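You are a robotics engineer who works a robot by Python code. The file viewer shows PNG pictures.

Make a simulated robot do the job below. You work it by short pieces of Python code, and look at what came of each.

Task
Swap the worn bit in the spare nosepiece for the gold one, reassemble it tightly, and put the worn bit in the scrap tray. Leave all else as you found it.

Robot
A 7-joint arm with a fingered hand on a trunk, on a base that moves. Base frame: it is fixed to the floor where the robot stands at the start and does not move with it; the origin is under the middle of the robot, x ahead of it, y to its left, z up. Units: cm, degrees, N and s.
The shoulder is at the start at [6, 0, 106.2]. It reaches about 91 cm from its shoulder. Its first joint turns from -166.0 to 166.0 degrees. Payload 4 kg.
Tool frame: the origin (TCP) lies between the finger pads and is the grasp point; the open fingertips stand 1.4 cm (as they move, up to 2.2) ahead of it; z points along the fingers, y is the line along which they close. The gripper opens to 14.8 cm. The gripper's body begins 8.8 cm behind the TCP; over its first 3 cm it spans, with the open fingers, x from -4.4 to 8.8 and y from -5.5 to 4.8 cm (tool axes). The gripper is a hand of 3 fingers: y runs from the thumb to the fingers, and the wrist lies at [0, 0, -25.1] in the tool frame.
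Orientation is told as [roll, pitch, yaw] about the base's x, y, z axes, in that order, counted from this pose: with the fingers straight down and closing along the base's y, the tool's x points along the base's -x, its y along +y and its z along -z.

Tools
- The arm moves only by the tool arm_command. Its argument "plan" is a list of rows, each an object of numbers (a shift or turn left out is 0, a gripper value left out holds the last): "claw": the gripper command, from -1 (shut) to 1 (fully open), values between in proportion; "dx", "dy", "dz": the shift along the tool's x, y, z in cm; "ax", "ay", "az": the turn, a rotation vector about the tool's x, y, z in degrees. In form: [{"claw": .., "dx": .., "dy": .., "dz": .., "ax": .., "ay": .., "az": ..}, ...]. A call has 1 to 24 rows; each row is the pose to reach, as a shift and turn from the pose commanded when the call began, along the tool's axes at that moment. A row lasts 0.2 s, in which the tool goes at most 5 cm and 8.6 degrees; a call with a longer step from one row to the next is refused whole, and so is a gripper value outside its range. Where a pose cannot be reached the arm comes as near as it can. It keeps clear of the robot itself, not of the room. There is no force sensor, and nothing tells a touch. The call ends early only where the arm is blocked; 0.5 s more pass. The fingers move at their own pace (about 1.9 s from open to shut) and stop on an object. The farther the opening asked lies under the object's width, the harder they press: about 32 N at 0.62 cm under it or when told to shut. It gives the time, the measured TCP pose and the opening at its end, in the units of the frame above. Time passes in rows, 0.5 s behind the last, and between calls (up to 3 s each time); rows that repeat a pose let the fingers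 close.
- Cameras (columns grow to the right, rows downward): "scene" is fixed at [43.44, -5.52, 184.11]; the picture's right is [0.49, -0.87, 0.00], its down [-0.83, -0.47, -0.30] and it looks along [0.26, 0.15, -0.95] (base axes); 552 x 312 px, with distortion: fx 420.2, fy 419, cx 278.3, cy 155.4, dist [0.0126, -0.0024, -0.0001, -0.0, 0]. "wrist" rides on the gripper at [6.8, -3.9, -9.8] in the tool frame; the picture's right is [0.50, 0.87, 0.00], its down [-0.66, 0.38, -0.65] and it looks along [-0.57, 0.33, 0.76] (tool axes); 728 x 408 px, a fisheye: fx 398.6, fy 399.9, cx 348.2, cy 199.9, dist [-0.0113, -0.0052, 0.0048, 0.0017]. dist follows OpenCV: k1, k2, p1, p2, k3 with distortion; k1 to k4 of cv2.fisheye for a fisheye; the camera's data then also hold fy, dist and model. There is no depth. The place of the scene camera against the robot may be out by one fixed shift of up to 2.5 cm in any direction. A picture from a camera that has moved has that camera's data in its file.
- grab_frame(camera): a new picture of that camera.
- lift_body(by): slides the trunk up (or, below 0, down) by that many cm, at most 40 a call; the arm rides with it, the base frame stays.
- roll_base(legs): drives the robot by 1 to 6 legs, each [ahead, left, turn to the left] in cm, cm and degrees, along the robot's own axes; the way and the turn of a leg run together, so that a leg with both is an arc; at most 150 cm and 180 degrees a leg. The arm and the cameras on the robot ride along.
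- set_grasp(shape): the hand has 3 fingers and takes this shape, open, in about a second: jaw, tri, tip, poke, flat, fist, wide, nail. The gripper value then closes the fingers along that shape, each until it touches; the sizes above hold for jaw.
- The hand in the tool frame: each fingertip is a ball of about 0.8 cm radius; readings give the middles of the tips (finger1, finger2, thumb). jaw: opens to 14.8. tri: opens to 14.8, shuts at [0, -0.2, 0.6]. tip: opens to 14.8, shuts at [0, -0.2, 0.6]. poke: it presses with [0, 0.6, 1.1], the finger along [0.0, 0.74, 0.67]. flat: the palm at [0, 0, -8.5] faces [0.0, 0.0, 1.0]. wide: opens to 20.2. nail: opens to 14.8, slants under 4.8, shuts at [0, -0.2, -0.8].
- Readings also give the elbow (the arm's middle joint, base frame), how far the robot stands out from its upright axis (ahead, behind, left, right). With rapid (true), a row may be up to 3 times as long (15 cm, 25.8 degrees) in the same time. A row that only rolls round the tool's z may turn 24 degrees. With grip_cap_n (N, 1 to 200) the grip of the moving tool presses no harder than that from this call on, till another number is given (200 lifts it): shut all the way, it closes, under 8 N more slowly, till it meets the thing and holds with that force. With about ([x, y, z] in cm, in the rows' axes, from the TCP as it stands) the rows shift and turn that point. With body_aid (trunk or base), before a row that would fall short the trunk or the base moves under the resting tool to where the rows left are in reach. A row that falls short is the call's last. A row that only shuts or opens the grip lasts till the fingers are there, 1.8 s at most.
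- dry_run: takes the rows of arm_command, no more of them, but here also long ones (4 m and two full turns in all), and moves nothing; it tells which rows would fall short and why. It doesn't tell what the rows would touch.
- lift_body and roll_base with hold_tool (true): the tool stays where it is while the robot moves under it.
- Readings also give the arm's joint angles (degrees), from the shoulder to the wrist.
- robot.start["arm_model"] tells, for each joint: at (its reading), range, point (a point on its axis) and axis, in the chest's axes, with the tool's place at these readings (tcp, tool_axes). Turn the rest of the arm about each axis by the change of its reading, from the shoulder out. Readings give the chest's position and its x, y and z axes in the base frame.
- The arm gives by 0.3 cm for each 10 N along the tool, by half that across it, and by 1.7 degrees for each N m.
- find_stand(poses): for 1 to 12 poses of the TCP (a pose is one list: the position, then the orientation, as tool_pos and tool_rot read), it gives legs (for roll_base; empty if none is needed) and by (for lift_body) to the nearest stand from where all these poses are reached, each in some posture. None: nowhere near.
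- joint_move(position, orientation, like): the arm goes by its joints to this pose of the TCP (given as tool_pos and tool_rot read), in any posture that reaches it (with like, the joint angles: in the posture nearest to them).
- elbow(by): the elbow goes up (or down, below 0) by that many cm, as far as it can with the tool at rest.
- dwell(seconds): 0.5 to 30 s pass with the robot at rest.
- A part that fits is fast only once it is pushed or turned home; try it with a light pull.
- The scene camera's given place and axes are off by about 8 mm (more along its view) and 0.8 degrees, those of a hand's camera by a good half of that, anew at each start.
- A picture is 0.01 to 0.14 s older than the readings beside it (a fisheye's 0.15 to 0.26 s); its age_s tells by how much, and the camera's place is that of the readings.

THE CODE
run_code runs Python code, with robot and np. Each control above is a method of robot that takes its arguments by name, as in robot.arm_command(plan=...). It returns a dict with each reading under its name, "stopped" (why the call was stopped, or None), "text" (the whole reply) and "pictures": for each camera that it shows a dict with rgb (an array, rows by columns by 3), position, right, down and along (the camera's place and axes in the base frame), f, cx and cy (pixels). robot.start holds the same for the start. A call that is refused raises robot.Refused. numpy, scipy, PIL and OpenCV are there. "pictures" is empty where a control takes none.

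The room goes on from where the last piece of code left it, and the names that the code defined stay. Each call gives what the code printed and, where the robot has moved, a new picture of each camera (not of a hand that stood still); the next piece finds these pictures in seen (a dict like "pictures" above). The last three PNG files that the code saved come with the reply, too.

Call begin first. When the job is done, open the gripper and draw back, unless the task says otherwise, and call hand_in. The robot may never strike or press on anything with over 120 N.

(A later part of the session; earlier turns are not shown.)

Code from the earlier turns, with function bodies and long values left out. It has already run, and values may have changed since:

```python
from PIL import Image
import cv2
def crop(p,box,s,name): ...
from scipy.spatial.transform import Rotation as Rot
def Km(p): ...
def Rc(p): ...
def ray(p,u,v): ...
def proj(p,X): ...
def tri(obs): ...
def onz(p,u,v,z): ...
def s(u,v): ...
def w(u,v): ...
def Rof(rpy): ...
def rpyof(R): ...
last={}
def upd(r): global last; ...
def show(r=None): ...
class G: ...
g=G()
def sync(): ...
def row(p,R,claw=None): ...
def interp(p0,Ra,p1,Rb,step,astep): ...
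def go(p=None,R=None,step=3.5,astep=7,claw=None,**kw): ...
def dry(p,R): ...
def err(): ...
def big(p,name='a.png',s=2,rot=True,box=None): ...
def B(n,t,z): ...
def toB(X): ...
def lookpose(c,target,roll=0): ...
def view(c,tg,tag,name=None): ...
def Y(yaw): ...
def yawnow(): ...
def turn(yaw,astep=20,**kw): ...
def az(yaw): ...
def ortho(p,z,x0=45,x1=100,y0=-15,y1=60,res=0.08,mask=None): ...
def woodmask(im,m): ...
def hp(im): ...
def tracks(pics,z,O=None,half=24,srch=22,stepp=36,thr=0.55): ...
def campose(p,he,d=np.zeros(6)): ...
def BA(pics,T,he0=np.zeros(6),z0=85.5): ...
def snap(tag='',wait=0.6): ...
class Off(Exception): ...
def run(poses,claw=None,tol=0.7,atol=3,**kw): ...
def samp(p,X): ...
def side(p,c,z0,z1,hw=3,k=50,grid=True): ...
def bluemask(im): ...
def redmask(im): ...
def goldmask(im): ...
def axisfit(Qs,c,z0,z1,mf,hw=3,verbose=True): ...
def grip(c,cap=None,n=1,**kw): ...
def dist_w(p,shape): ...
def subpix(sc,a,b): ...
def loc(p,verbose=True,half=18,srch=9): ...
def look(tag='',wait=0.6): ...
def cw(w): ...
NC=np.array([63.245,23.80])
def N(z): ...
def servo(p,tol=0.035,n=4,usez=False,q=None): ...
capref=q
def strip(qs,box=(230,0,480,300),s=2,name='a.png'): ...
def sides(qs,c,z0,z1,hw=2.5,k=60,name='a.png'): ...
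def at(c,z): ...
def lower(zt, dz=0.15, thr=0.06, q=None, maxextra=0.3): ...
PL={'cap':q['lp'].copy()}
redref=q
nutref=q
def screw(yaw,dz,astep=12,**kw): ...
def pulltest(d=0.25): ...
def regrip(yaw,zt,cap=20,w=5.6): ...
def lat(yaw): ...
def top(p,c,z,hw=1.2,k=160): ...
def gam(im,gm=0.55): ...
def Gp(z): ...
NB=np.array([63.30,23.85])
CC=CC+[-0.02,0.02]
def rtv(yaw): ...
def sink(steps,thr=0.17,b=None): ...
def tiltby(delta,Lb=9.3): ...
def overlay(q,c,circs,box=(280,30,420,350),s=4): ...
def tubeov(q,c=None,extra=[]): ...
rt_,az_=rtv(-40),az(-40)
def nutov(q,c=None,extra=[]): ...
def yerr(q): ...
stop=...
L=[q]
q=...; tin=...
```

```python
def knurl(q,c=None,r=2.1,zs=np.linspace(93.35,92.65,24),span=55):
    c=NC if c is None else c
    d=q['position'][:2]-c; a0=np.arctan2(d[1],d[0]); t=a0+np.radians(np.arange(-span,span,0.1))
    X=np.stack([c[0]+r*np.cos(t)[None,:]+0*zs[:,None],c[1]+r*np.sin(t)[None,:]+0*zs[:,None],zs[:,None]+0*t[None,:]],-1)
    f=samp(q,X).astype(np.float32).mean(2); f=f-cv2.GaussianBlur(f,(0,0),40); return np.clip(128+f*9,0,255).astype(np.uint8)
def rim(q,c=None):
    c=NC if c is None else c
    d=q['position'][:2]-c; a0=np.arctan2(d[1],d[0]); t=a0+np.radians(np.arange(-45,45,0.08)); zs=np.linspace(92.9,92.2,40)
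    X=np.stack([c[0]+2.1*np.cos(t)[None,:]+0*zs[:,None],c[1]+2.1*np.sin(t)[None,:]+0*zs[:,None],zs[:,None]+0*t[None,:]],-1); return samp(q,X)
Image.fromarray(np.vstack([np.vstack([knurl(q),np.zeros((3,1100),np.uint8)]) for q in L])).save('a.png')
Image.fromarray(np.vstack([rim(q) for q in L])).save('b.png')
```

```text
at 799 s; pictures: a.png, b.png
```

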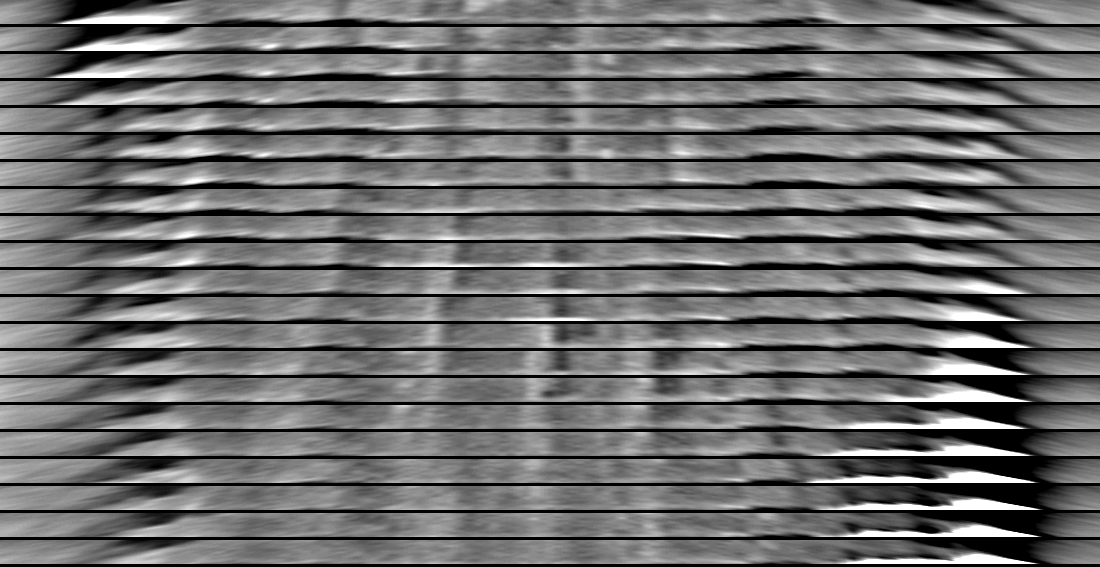

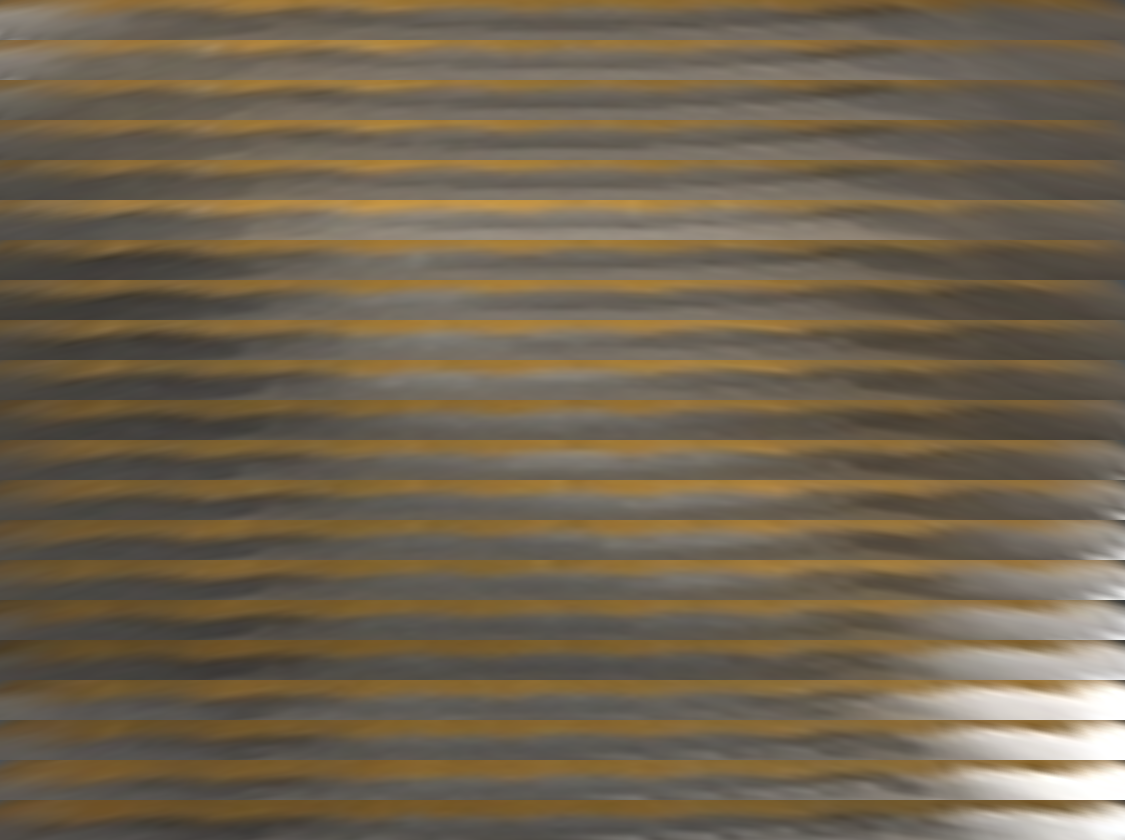

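```python
L2=[L[-1]]
for i in range(12):
    screw(yawnow()-3.3,-0.001); tin+=3.3; q=look(); L2.append(q); print('tin',round(tin,1),last['width'],last['fingertips'])
    if yerr(q)>0.95: break
zs=np.linspace(93.5,92.9,30)
Image.fromarray(np.vstack([np.vstack([knurl(q,zs=zs),np.zeros((3,1100),np.uint8)]) for q in L2])).save('a.png')
strip([L2[0],L2[len(L2)//2],L2[-1]],box=(250,50,455,250),s=3,name='b.png')
```

```text
loc n 152 rms 0.08 tcp [63.207 23.825 94.122] -cmd [ 0.129 -0.042  0.076] [0.046 0.219 0.404] sd [0.007 0.005 0.005]
tin 1493.3 3.48 [[2.15, 1.22, 0.51], [-2.22, 1.23, 0.53], [0.01, -2.5, 0.59]]
loc n 156 rms 0.09 tcp [63.211 23.833 94.138] -cmd [ 0.132 -0.034  0.092] [0.039 0.247 0.792] sd [0.007 0.005 0.005]
tin 1496.6 3.47 [[2.15, 1.22, 0.51], [-2.24, 1.34, 0.62], [0.01, -2.5, 0.59]]
loc n 161 rms 0.08 tcp [63.215 23.842 94.129] -cmd [ 0.137 -0.025  0.085] [0.041 0.292 0.742] sd [0.007 0.005 0.005]
tin 1499.9 3.48 [[2.15, 1.22, 0.51], [-2.19, 1.27, 0.48], [0.01, -2.5, 0.59]]
loc n 147 rms 0.07 tcp [63.215 23.845 94.127] -cmd [ 0.137 -0.022  0.083] [0.044 0.314 0.768] sd [0.008 0.005 0.006]
tin 1503.2 3.48 [[2.15, 1.22, 0.51], [-2.22, 1.31, 0.65], [0.01, -2.5, 0.59]]
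loc n 136 rms 0.08 tcp [63.215 23.85  94.135] -cmd [ 0.137 -0.017  0.093] [0.044 0.276 0.812] sd [0.009 0.005 0.007]
tin 1506.5 3.48 [[2.15, 1.22, 0.51], [-2.22, 1.31, 0.65], [0.01, -2.5, 0.59]]
loc n 129 rms 0.07 tcp [63.21  23.857 94.137] -cmd [ 0.132 -0.011  0.095] [0.051 0.273 0.935] sd [0.009 0.005 0.007]
tin 1509.8 3.47 [[2.15, 1.22, 0.51], [-2.22, 1.31, 0.65], [0.01, -2.5, 0.59]]
loc n 113 rms 0.08 tcp [63.214 23.863 94.133] -cmd [ 0.136 -0.004  0.093] [0.035 0.298 0.964] sd [0.009 0.005 0.007]
tin 1513.1 3.47 [[2.15, 1.22, 0.51], [-2.22, 1.31, 0.65], [0.01, -2.5, 0.59]]
at 806 s; pictures: scene, wrist, a.png, b.png
```

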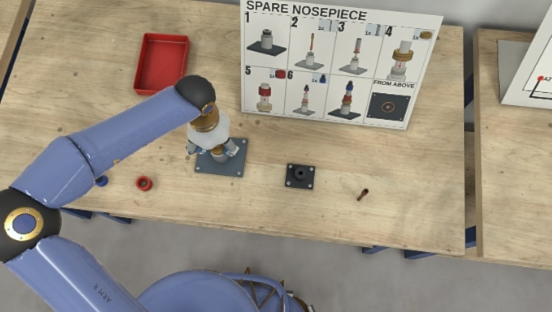

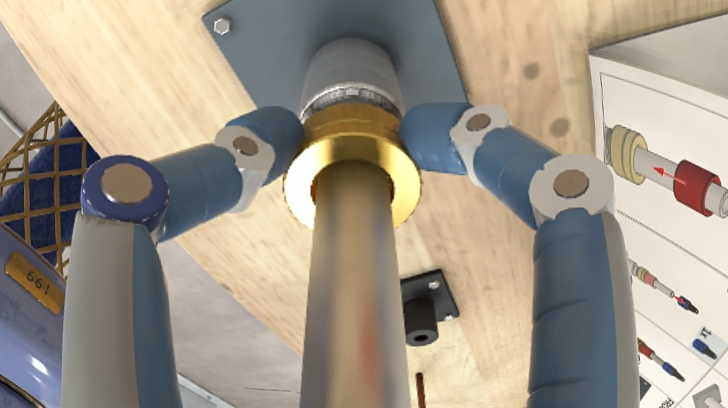

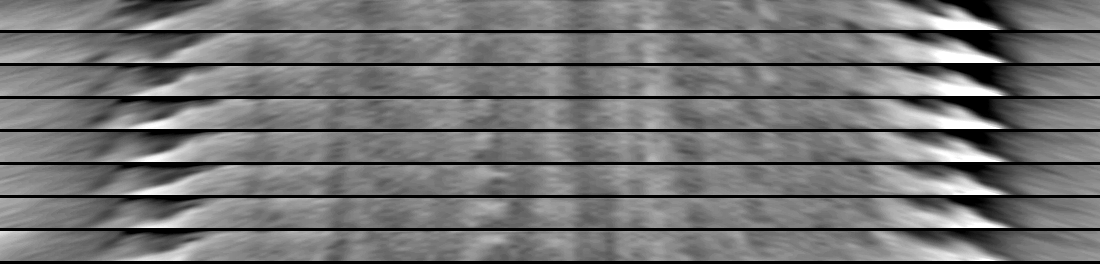

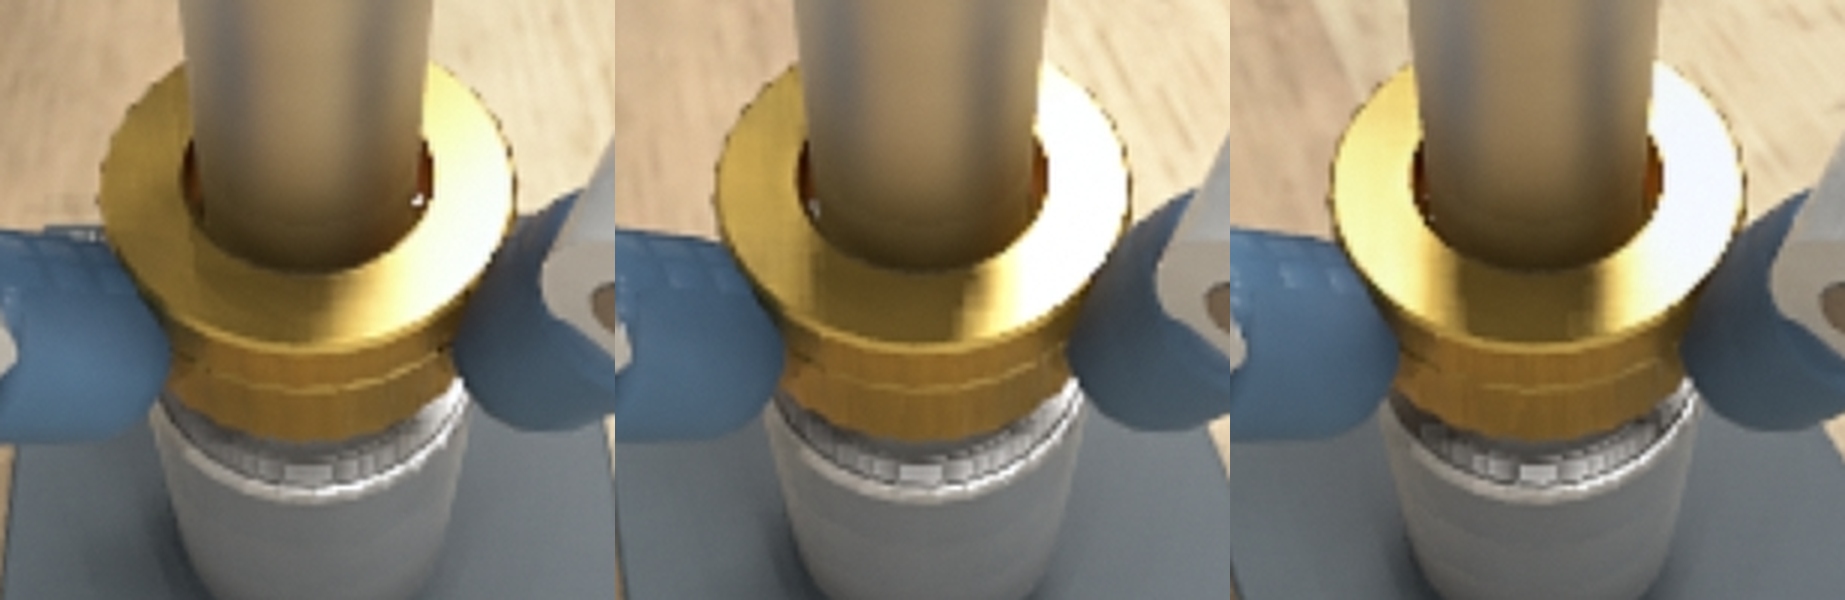

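```python
screw(yawnow()+0.7,0); grip(cw(6.2),cap=15); qn=look(); turn(-40,astep=15); qn2=look()
go(at(g.p,106),step=1.5); qtb=look(); RC=PL['red'][:2].copy(); grip(cw(5.6))
go(at(RC,106)+[-0.15,0.03,0]); go(at(g.p,89.5),step=2); qa=look(); turn(-130,astep=12); qb=look(); turn(-40,astep=12)
Image.fromarray(gam(np.hstack([top(q,RC,87.42,hw=2.2,k=110) for q in [qa,qb]]+[top(qtb,NB,101.5,hw=2.2,k=110)]),0.9)).save('a.png')
sides([nutref,qn,qn2],NC,90,97,k=100,name='b.png')
```

```text
loc n 143 rms 0.06 tcp [63.202 23.878 94.167] -cmd [0.124 0.011 0.126] [ 0.024  0.295 -0.241] sd [0.008 0.005 0.007]
loc n 149 rms 0.07 tcp [63.218 23.817 94.233] -cmd [ 0.14  -0.05   0.193] [-0.167 -0.055 -0.11 ] sd [0.004 0.007 0.004]
loc n 207 rms 0.07 tcp [ 63.29   23.832 106.136] -cmd [ 0.212 -0.035  0.136] [-0.158 -0.078 -0.219] sd [0.008 0.008 0.006]
loc n 143 rms 0.10 tcp [47.86  36.129 89.555] -cmd [ 0.204 -0.155  0.055] [-0.171 -0.035 -0.203] sd [0.004 0.005 0.006]
loc n 109 rms 0.07 tcp [47.802 36.28  89.552] -cmd [ 0.146 -0.005  0.052] [-0.202 -0.052 -0.085] sd [0.006 0.005 0.008]
at 824 s; pictures: scene, wrist, a.png, b.png
```

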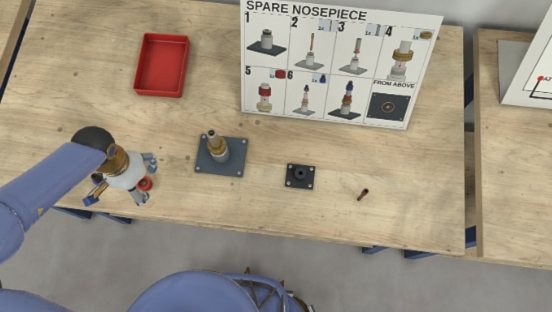

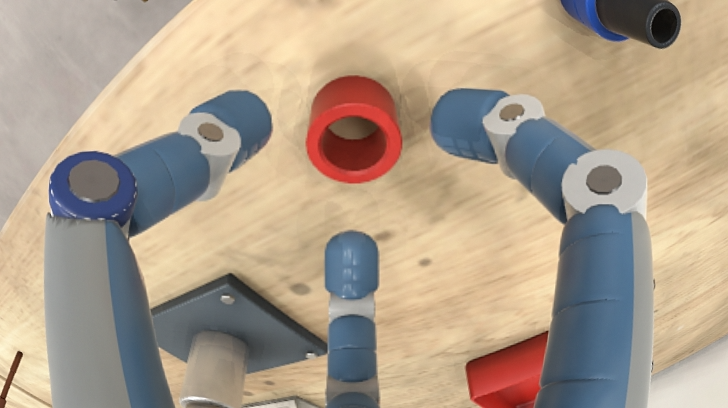

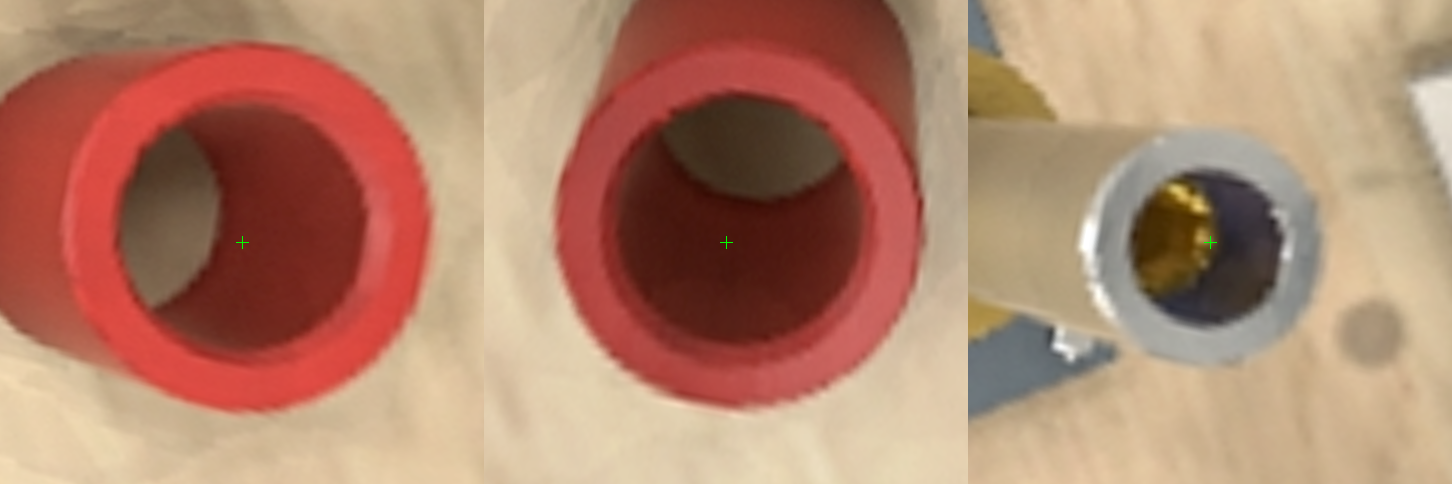

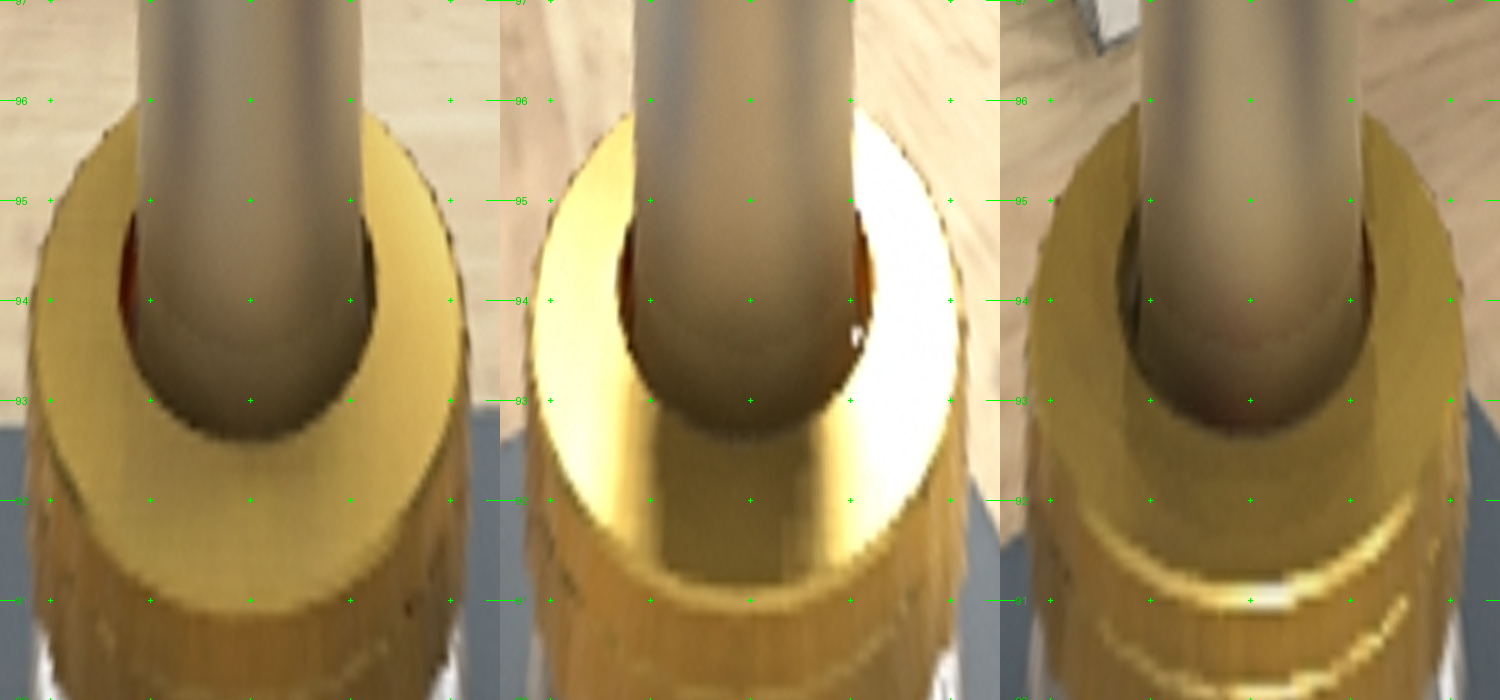

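```python
RC=RC+[0.09,0.13]; TT=NB+[-0.03,-0.04]
go(at(RC,86.9)+[-0.16,0.08,0],step=0.8); q=servo(at(RC,0),tol=0.05,n=4); rq0=q
grip(cw(4.0)); grip(-1,cap=12); rq1=look(); print(last['width'],last['fingertips']); hR=rq1['lp'][2]-85
go(g.p+[0,0,1.0],step=0.25); go(at(g.p,106),step=2); go(at(TT,106)+[-0.14,0.05,0],step=2); go(at(g.p,103.8),step=0.8); rq2=servo(at(TT,0),tol=0.05,n=3)
def redov(q,c=None,extra=[]):
    zb=q['lp'][2]-hR; c=q['lp'] if c is None else c
    return overlay(q,c,[(None,zb+2.42,1.25,(0,255,0)),(None,zb+2.38,1.68,(0,255,0)),(None,zb+0.05,1.68,(255,255,0))]+extra,box=(280,50,420,260),s=4)
ex=[(TT,101.45,1.1,(0,0,255))]
Image.fromarray(np.hstack([redov(rq0,RC),redov(rq2,TT,extra=ex)])).save('a.png'); print(hR)
```

```text
loc n 106 rms 0.09 tcp [47.85  36.489 87.01 ] -cmd [0.114 0.024 0.11 ] [-0.215 -0.054 -0.186] sd [0.005 0.004 0.006]
loc n 110 rms 0.09 tcp [47.896 36.422 86.985] -cmd [0.114 0.062 0.085] [-0.219 -0.061 -0.191] sd [0.005 0.004 0.006]
loc n 134 rms 0.11 tcp [47.897 36.417 86.977] -cmd [0.114 0.057 0.077] [-0.22  -0.052 -0.183] sd [0.004 0.004 0.005]
2.8 [[1.92, 1.11, 0.56], [-1.83, 1.12, 0.48], [0.0, -2.05, 0.63]]
loc n 159 rms 0.06 tcp [ 63.204  23.797 103.901] -cmd [ 0.074 -0.063  0.101] [-0.191 -0.073 -0.208] sd [0.008 0.009 0.006]
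loc n 157 rms 0.06 tcp [ 63.342  23.768 103.864] -cmd [ 0.146 -0.105  0.064] [-0.192 -0.084 -0.209] sd [0.008 0.009 0.006]
loc n 160 rms 0.07 tcp [ 63.298  23.871 103.93 ] -cmd [ 0.174 -0.045  0.13 ] [-0.195 -0.086 -0.206] sd [0.008 0.008 0.006]
1.976892601872052
at 840 s; pictures: scene, wrist, a.png
```

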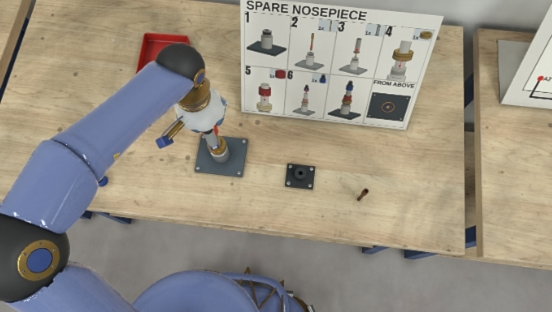

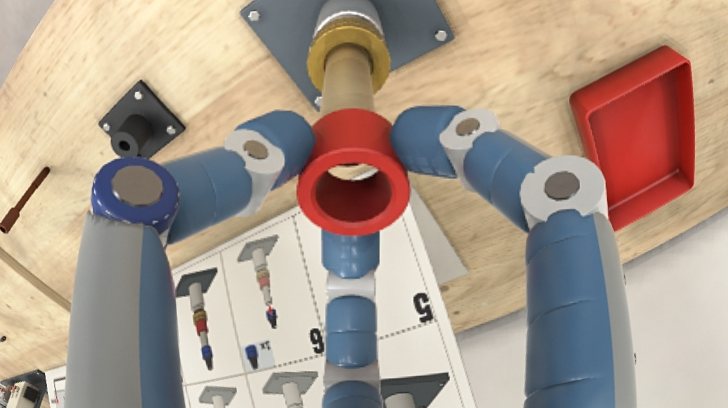

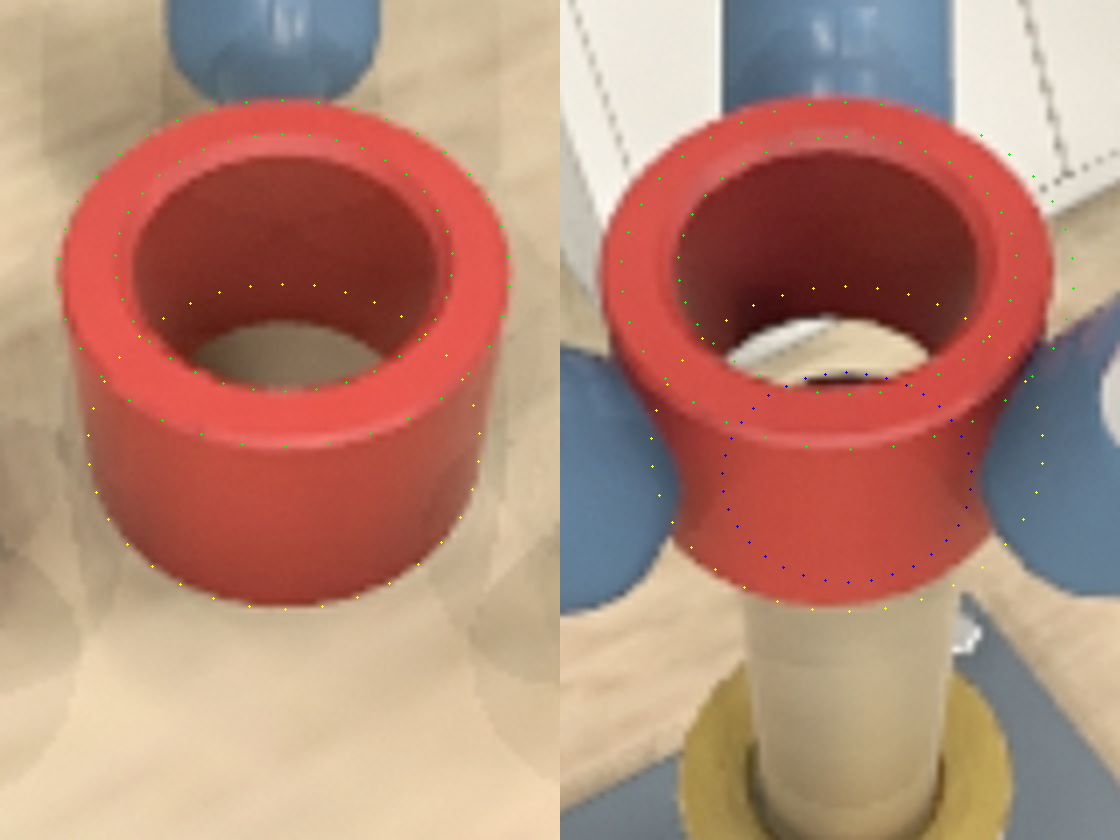

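```python
tg=rq2['lp']+0.14*rt_-0.04*az_
go(g.p+0.15*rt_-0.04*az_+[0,0,-0.15],step=0.2); q=servo(tg,tol=0.05,n=3); L=[q]
L+=sink([0.25,0.2,0.3,0.5,1.0],b=0.11,thr=0.13)
Image.fromarray(np.hstack([redov(q,TT,extra=ex) for q in (L[0],L[-1])])).save('a.png')
```

```text
loc n 156 rms 0.06 tcp [ 63.177  23.714 103.767] -cmd [ 0.119 -0.06   0.117] [-0.194 -0.09  -0.205] sd [0.008 0.009 0.006]
loc n 156 rms 0.06 tcp [ 63.284  23.779 103.791] -cmd [ 0.169 -0.021  0.141] [-0.191 -0.088 -0.209] sd [0.008 0.009 0.006]
loc n 134 rms 0.07 tcp [ 63.283  23.783 103.784] -cmd [0.218 0.022 0.134] [-0.2   -0.092 -0.211] sd [0.008 0.01  0.006]
loc n 157 rms 0.06 tcp [ 63.21   23.783 103.56 ] -cmd [0.145 0.022 0.16 ] [-0.196 -0.082 -0.207] sd [0.008 0.009 0.006]
loc n 137 rms 0.07 tcp [ 63.274  23.713 103.333] -cmd [ 0.208 -0.048  0.133] [-0.197 -0.076 -0.208] sd [0.008 0.01  0.007]
loc n 155 rms 0.07 tcp [ 63.316  23.677 103.094] -cmd [ 0.251 -0.084  0.194] [-0.188 -0.058 -0.202] sd [0.007 0.008 0.006]
loc n 154 rms 0.06 tcp [ 63.258  23.744 102.562] -cmd [ 0.193 -0.017  0.162] [-0.181 -0.081 -0.193] sd [0.007 0.008 0.006]
loc n 149 rms 0.07 tcp [ 63.187  23.725 101.583] -cmd [ 0.121 -0.036  0.183] [-0.188 -0.081 -0.198] sd [0.007 0.008 0.005]
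at 851 s; pictures: scene, wrist, a.png
```

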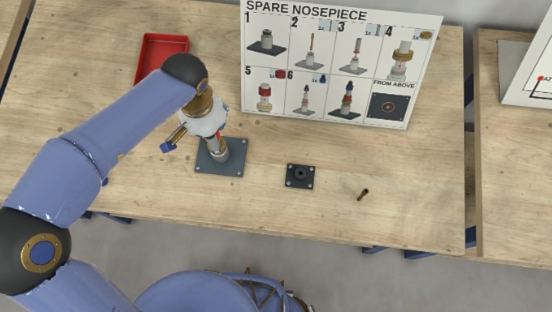

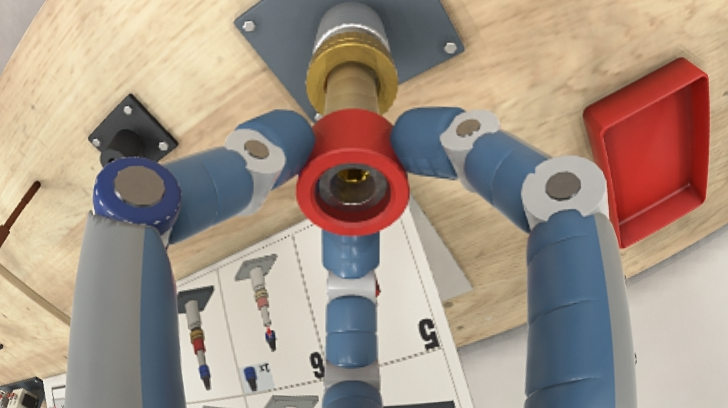

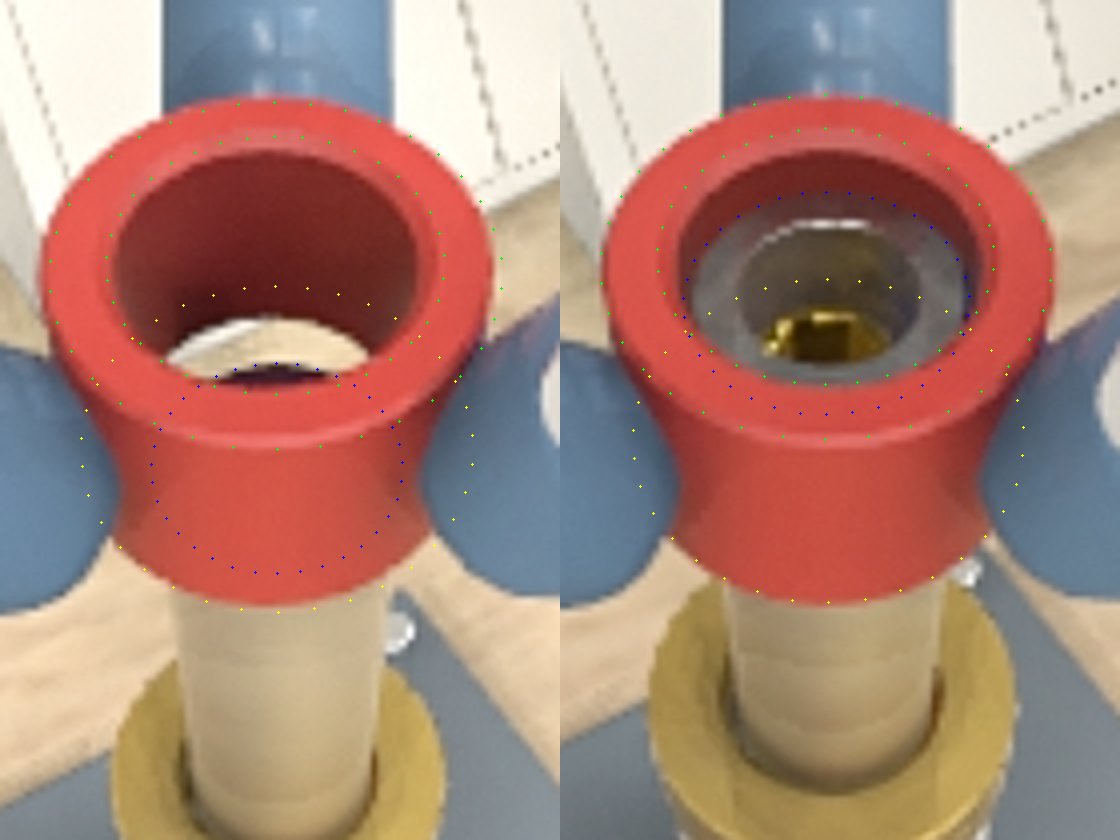

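```python
L=sink([1.5,1.5,1.5,0.4,0.15,0.1,0.1,0.1],b=0.12,thr=0.14)
go(g.p+[0,0,0.08]); grip(cw(5.6)); qr=look()
go(at(g.p,107),step=1.5); grip(cw(5.2))
go(at(CC,107)+[-0.15,0.03,0]); go(at(g.p,91),step=2); qa=look(); turn(-130,astep=12); qb=look(); turn(-40,astep=12)
Image.fromarray(gam(np.hstack([top(q,CC,89.6,hw=1.2,k=160) for q in [qa,qb]]),0.6)).save('a.png')
sides([redref,qr],NC,90,103,k=80,name='b.png')
```

```text
loc n 159 rms 0.07 tcp [ 63.242  23.725 100.096] -cmd [ 0.176 -0.036  0.196] [-0.191 -0.073 -0.196] sd [0.006 0.007 0.005]
loc n 166 rms 0.07 tcp [63.183 23.662 98.536] -cmd [ 0.117 -0.099  0.136] [-0.194 -0.066 -0.195] sd [0.005 0.006 0.004]
loc n 161 rms 0.06 tcp [63.211 23.734 97.109] -cmd [ 0.145 -0.028  0.209] [-0.191 -0.064 -0.193] sd [0.005 0.006 0.004]
loc n 154 rms 0.06 tcp [63.237 23.75  96.703] -cmd [ 0.171 -0.011  0.203] [-0.193 -0.065 -0.194] sd [0.004 0.006 0.004]
loc n 157 rms 0.06 tcp [63.245 23.751 96.507] -cmd [ 0.18  -0.01   0.157] [-0.194 -0.06  -0.191] sd [0.004 0.006 0.004]
loc n 158 rms 0.06 tcp [63.248 23.749 96.372] -cmd [ 0.183 -0.012  0.122] [-0.193 -0.063 -0.189] sd [0.004 0.006 0.004]
loc n 156 rms 0.06 tcp [63.243 23.74  96.295] -cmd [ 0.178 -0.021  0.145] [-0.184 -0.048 -0.186] sd [0.004 0.006 0.004]
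loc n 156 rms 0.05 tcp [63.238 23.732 96.265] -cmd [ 0.172 -0.03   0.215] [-0.161 -0.066 -0.185] sd [0.004 0.006 0.004]
loc n 152 rms 0.07 tcp [63.237 23.746 96.238] -cmd [ 0.172 -0.015  0.108] [-0.211 -0.075 -0.2  ] sd [0.004 0.007 0.004]
loc n 180 rms 0.06 tcp [43.435 46.344 91.221] -cmd [ 0.053 -0.083  0.221] [-0.2   -0.043 -0.171] sd [0.004 0.005 0.005]
loc n 155 rms 0.09 tcp [43.566 46.518 91.081] -cmd [0.183 0.092 0.081] [-0.278  0.08  -0.065] sd [0.005 0.005 0.007]
at 879 s; pictures: scene, wrist, a.png, b.png
```

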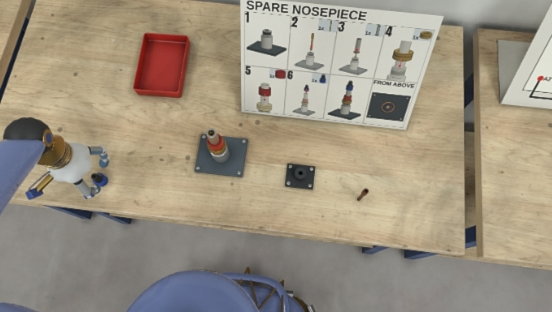

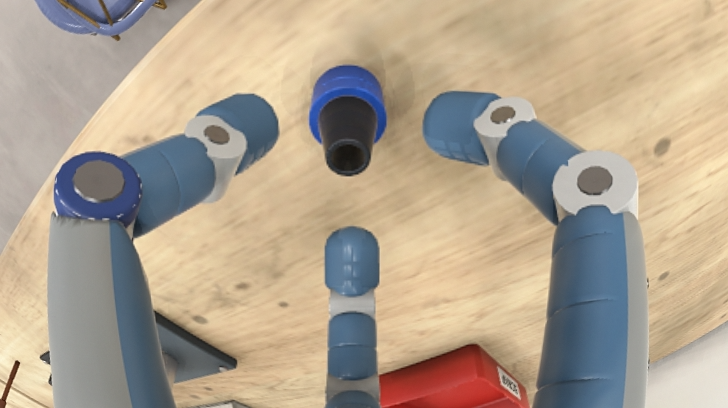

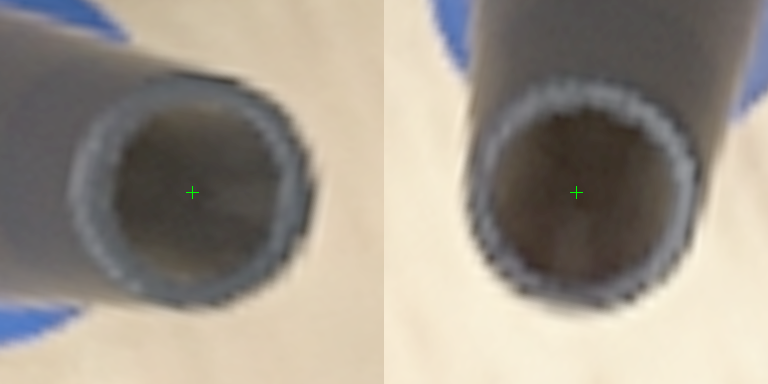

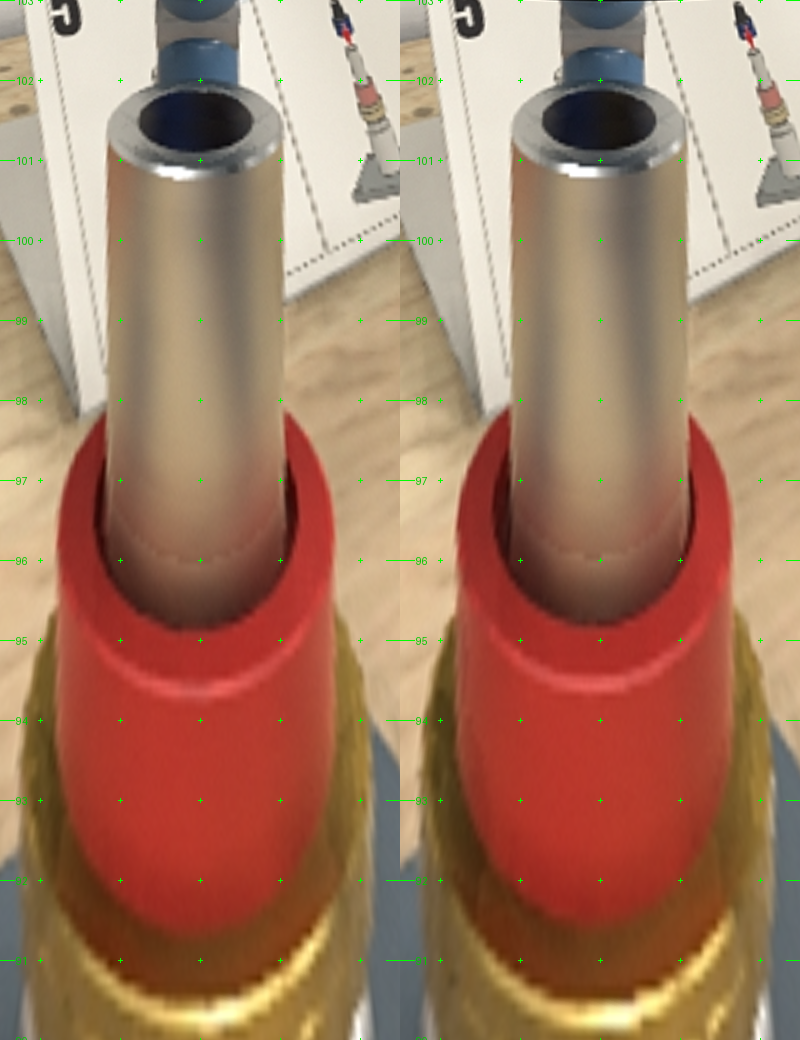

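```python
CC=CC+[0.035,0]
go(at(CC,86.65)+[-0.12,0.02,0],step=0.8); q=servo(at(CC,0),tol=0.05,n=4); cq0=q
grip(cw(3.6)); grip(-1,cap=22); cq1=look(); print(last['width'],last['fingertips']); hC=cq1['lp'][2]-85
go(g.p+[0,0,1.0],step=0.25); go(at(g.p,106),step=2); go(at(TT,106)+[-0.14,0.05,0],step=2); go(at(g.p,103.6),step=0.8); cq2=servo(at(TT,0),tol=0.05,n=3)
def capov(q,c=None,extra=[],h=None):
    zb=q['lp'][2]-(h or hC); c=q['lp'] if c is None else c
    return overlay(q,c,[(None,zb+4.6,0.58,(0,255,0)),(None,zb+2.2,1.5,(0,255,0)),(None,zb+0.05,1.5,(255,255,0))]+extra,box=(280,70,420,310),s=4)
Image.fromarray(np.hstack([capov(cq0,CC,h=cq0['lp'][2]-85),capov(cq2,TT,extra=ex)])).save('a.png'); print(hC)
```

```text
loc n 119 rms 0.08 tcp [43.607 46.446 86.701] -cmd [0.159 0.03  0.051] [ 0.032 -0.1   -0.22 ] sd [0.004 0.005 0.005]
loc n 119 rms 0.07 tcp [43.61  46.443 86.71 ] -cmd [0.202 0.076 0.06 ] [ 0.04  -0.098 -0.221] sd [0.004 0.005 0.005]
loc n 118 rms 0.08 tcp [43.57  46.331 86.678] -cmd [0.205 0.009 0.028] [ 0.031 -0.119 -0.242] sd [0.004 0.005 0.005]
loc n 118 rms 0.08 tcp [43.639 46.415 86.73 ] -cmd [0.277 0.027 0.08 ] [ 0.041 -0.106 -0.216] sd [0.004 0.005 0.005]
loc n 129 rms 0.08 tcp [43.64  46.421 86.712] -cmd [0.278 0.034 0.062] [ 0.037 -0.118 -0.229] sd [0.003 0.004 0.004]
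2.44 [[1.76, 1.0, 0.6], [-1.62, 0.94, 0.49], [-0.05, -1.76, 0.54]]
loc n 164 rms 0.06 tcp [ 63.303  23.788 103.691] -cmd [ 0.173 -0.072  0.091] [-0.231 -0.233 -0.261] sd [0.008 0.008 0.006]
1.7122149744597408
at 897 s; pictures: scene, wrist, a.png
```

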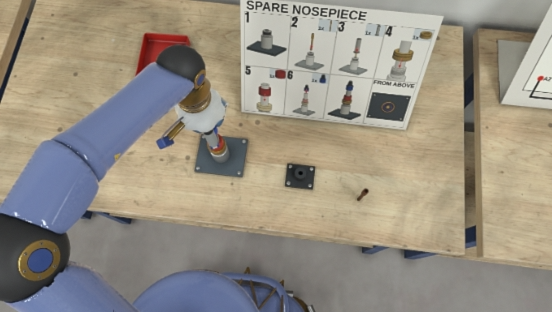

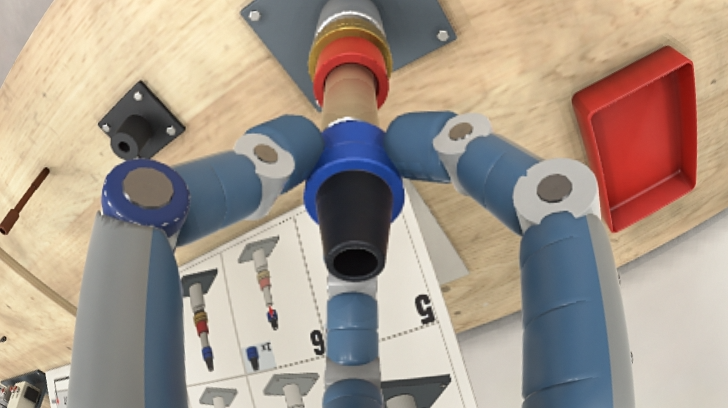

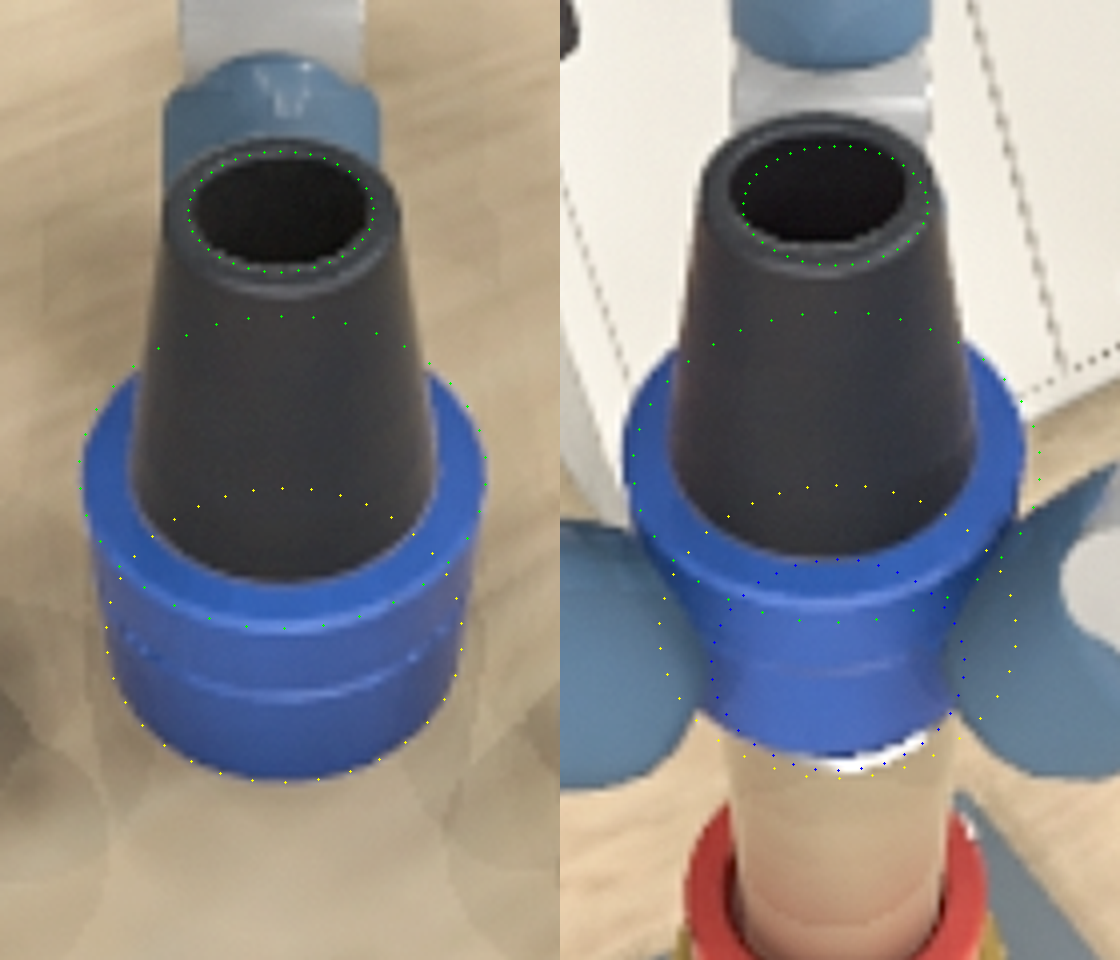

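```python
tg=cq2['lp']+0.09*rt_-0.09*az_
go(g.p+0.10*rt_-0.11*az_+[0,0,-0.2],step=0.2); q=servo(tg,tol=0.05,n=3); L=[q]
L+=sink([0.2,0.2,0.2,0.2,0.2,0.2,0.2,0.2],b=0.11,thr=0.25)
Image.fromarray(np.hstack([capov(q,TT,extra=ex) for q in (L[0],L[len(L)//2],L[-1])])).save('a.png')
```

```text
loc n 162 rms 0.06 tcp [ 63.179  23.767 103.586] -cmd [ 0.175 -0.013  0.186] [-0.228 -0.231 -0.251] sd [0.008 0.008 0.006]
loc n 158 rms 0.06 tcp [ 63.146  23.645 103.546] -cmd [ 0.122 -0.083  0.146] [-0.232 -0.235 -0.256] sd [0.008 0.008 0.006]
loc n 163 rms 0.06 tcp [ 63.237  23.709 103.506] -cmd [ 0.16  -0.09   0.106] [-0.233 -0.229 -0.255] sd [0.008 0.008 0.006]
loc n 161 rms 0.06 tcp [ 63.256  23.771 103.348] -cmd [ 0.179 -0.028  0.148] [-0.232 -0.24  -0.255] sd [0.008 0.008 0.006]
loc n 160 rms 0.06 tcp [ 63.224  23.766 103.103] -cmd [ 0.147 -0.033  0.103] [-0.236 -0.242 -0.256] sd [0.008 0.008 0.006]
loc n 161 rms 0.06 tcp [ 63.255  23.701 102.998] -cmd [ 0.178 -0.098  0.198] [-0.214 -0.188 -0.253] sd [0.007 0.008 0.006]
loc n 158 rms 0.06 tcp [ 63.179  23.721 102.807] -cmd [ 0.101 -0.078  0.207] [-0.235 -0.189 -0.252] sd [0.007 0.008 0.005]
loc n 127 rms 0.06 tcp [ 63.175  23.709 102.628] -cmd [ 0.098 -0.09   0.228] [-0.237 -0.235 -0.253] sd [0.008 0.011 0.007]
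loc n 157 rms 0.06 tcp [ 63.193  23.726 102.526] -cmd [ 0.116 -0.072  0.326] [-0.252 -0.176 -0.208] sd [0.007 0.008 0.005]
loc n 156 rms 0.06 tcp [ 63.18   23.734 102.301] -cmd [ 0.103 -0.065  0.301] [-0.245 -0.198 -0.237] sd [0.007 0.008 0.005]
loc n 155 rms 0.06 tcp [ 63.155  23.705 102.227] -cmd [ 0.078 -0.094  0.427] [-0.209 -0.267 -0.291] sd [0.007 0.008 0.005]
RESIST 0.31658071384227016
at 910 s; pictures: scene, wrist, a.png
```

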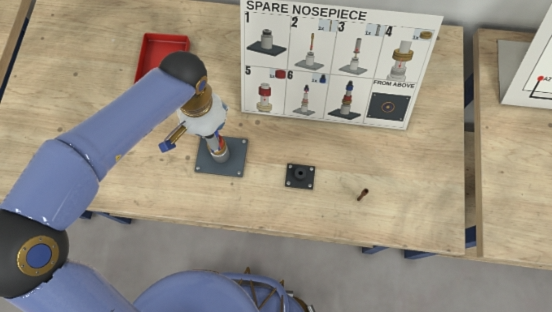

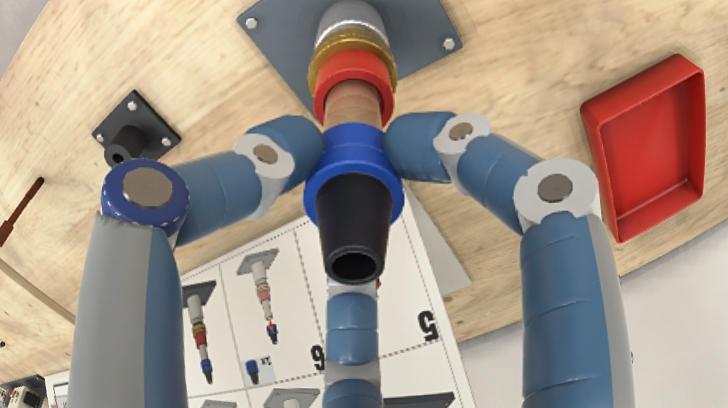

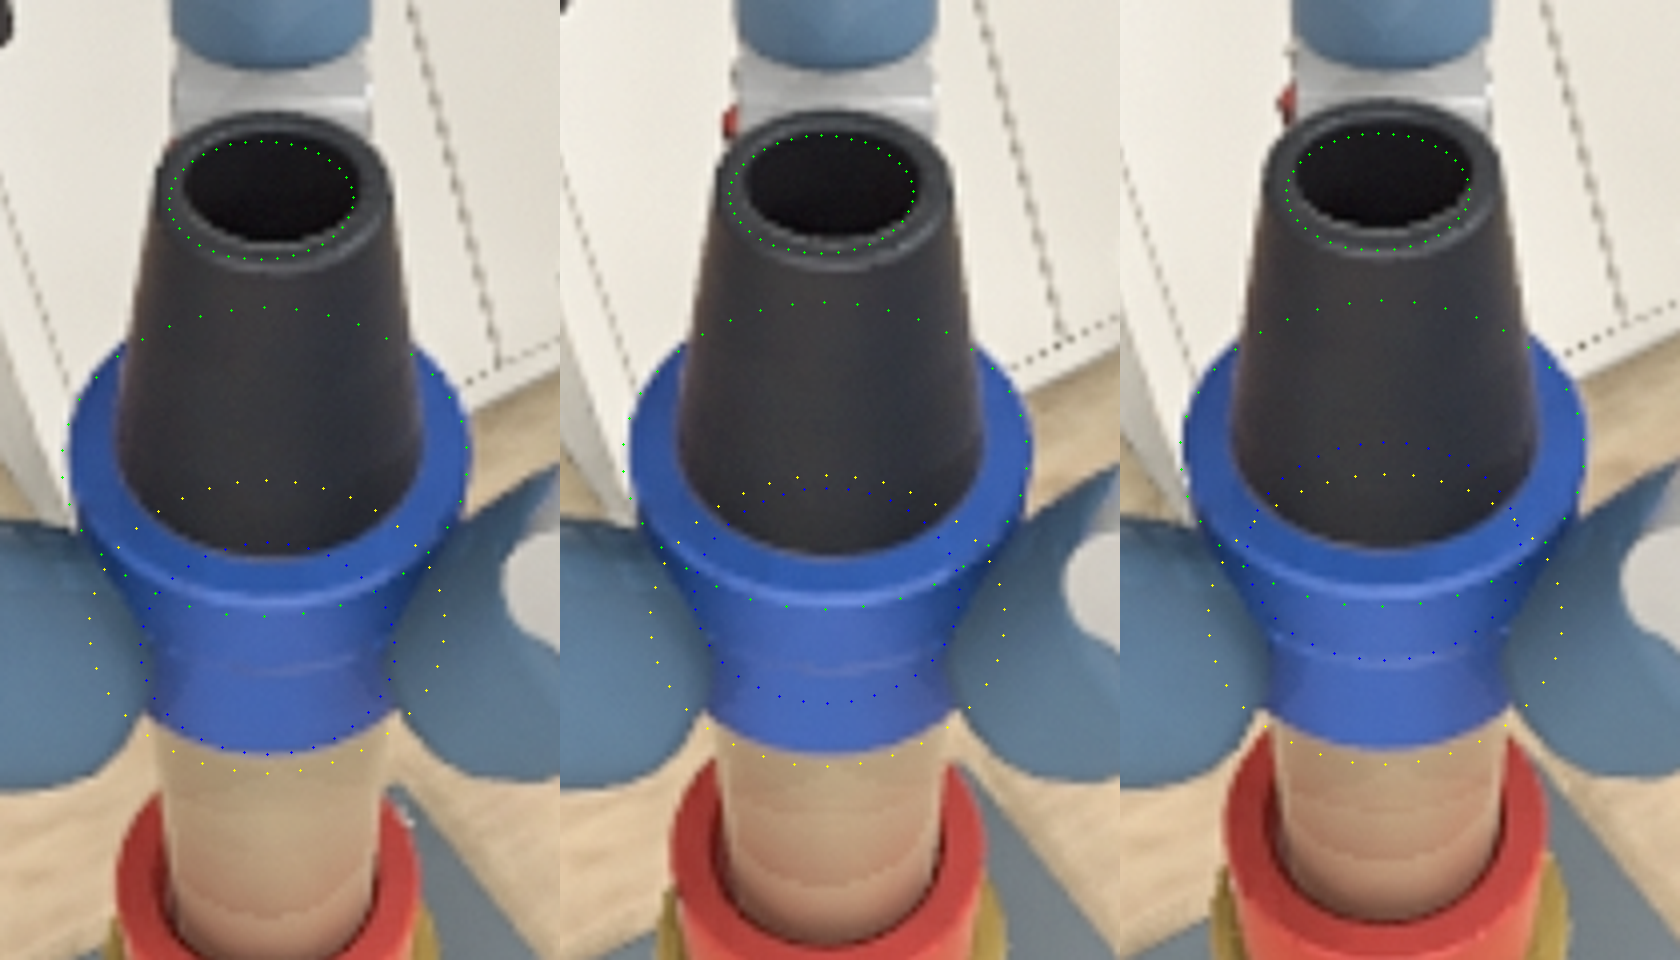

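```python
grip(-1,cap=200); L=[]
for i in range(8):
    go(g.p+[0.01,0.008,-0.15],step=0.15,tol=1.2); q=look(); L.append(q); e=q['lp'][2]-g.p[2]-0.11; print('N ~',round(e/0.03,1),last['width'])
    if e>0.7: break
sides([capref,L[len(L)//2],L[-1]],NC,95,107,k=80,name='b.png')
```

```text
loc n 131 rms 0.06 tcp [ 63.17   23.691 102.142] -cmd [ 0.083 -0.115  0.492] [-0.215 -0.223 -0.308] sd [0.008 0.01  0.006]
N ~ 12.7 2.52
loc n 156 rms 0.06 tcp [ 63.179  23.685 102.09 ] -cmd [ 0.082 -0.129  0.59 ] [-0.197 -0.22  -0.293] sd [0.007 0.008 0.005]
N ~ 16.0 2.52
loc n 157 rms 0.05 tcp [ 63.175  23.68  101.993] -cmd [ 0.068 -0.143  0.643] [-0.168 -0.243 -0.265] sd [0.007 0.008 0.005]
N ~ 17.8 2.53
loc n 157 rms 0.06 tcp [ 63.171  23.695 101.735] -cmd [ 0.054 -0.135  0.535] [-0.235 -0.267 -0.288] sd [0.007 0.008 0.005]
N ~ 14.2 2.53
loc n 159 rms 0.06 tcp [ 63.169  23.696 101.616] -cmd [ 0.042 -0.143  0.566] [-0.177 -0.22  -0.257] sd [0.007 0.008 0.005]
N ~ 15.2 2.53
loc n 159 rms 0.06 tcp [ 63.165  23.694 101.589] -cmd [ 0.027 -0.152  0.689] [-0.156 -0.242 -0.254] sd [0.007 0.008 0.005]
N ~ 19.3 2.55
loc n 160 rms 0.06 tcp [ 63.176  23.694 101.566] -cmd [ 0.029 -0.161  0.816] [-0.139 -0.245 -0.334] sd [0.007 0.008 0.005]
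N ~ 23.5 2.55
at 919 s; pictures: scene, wrist, b.png
```

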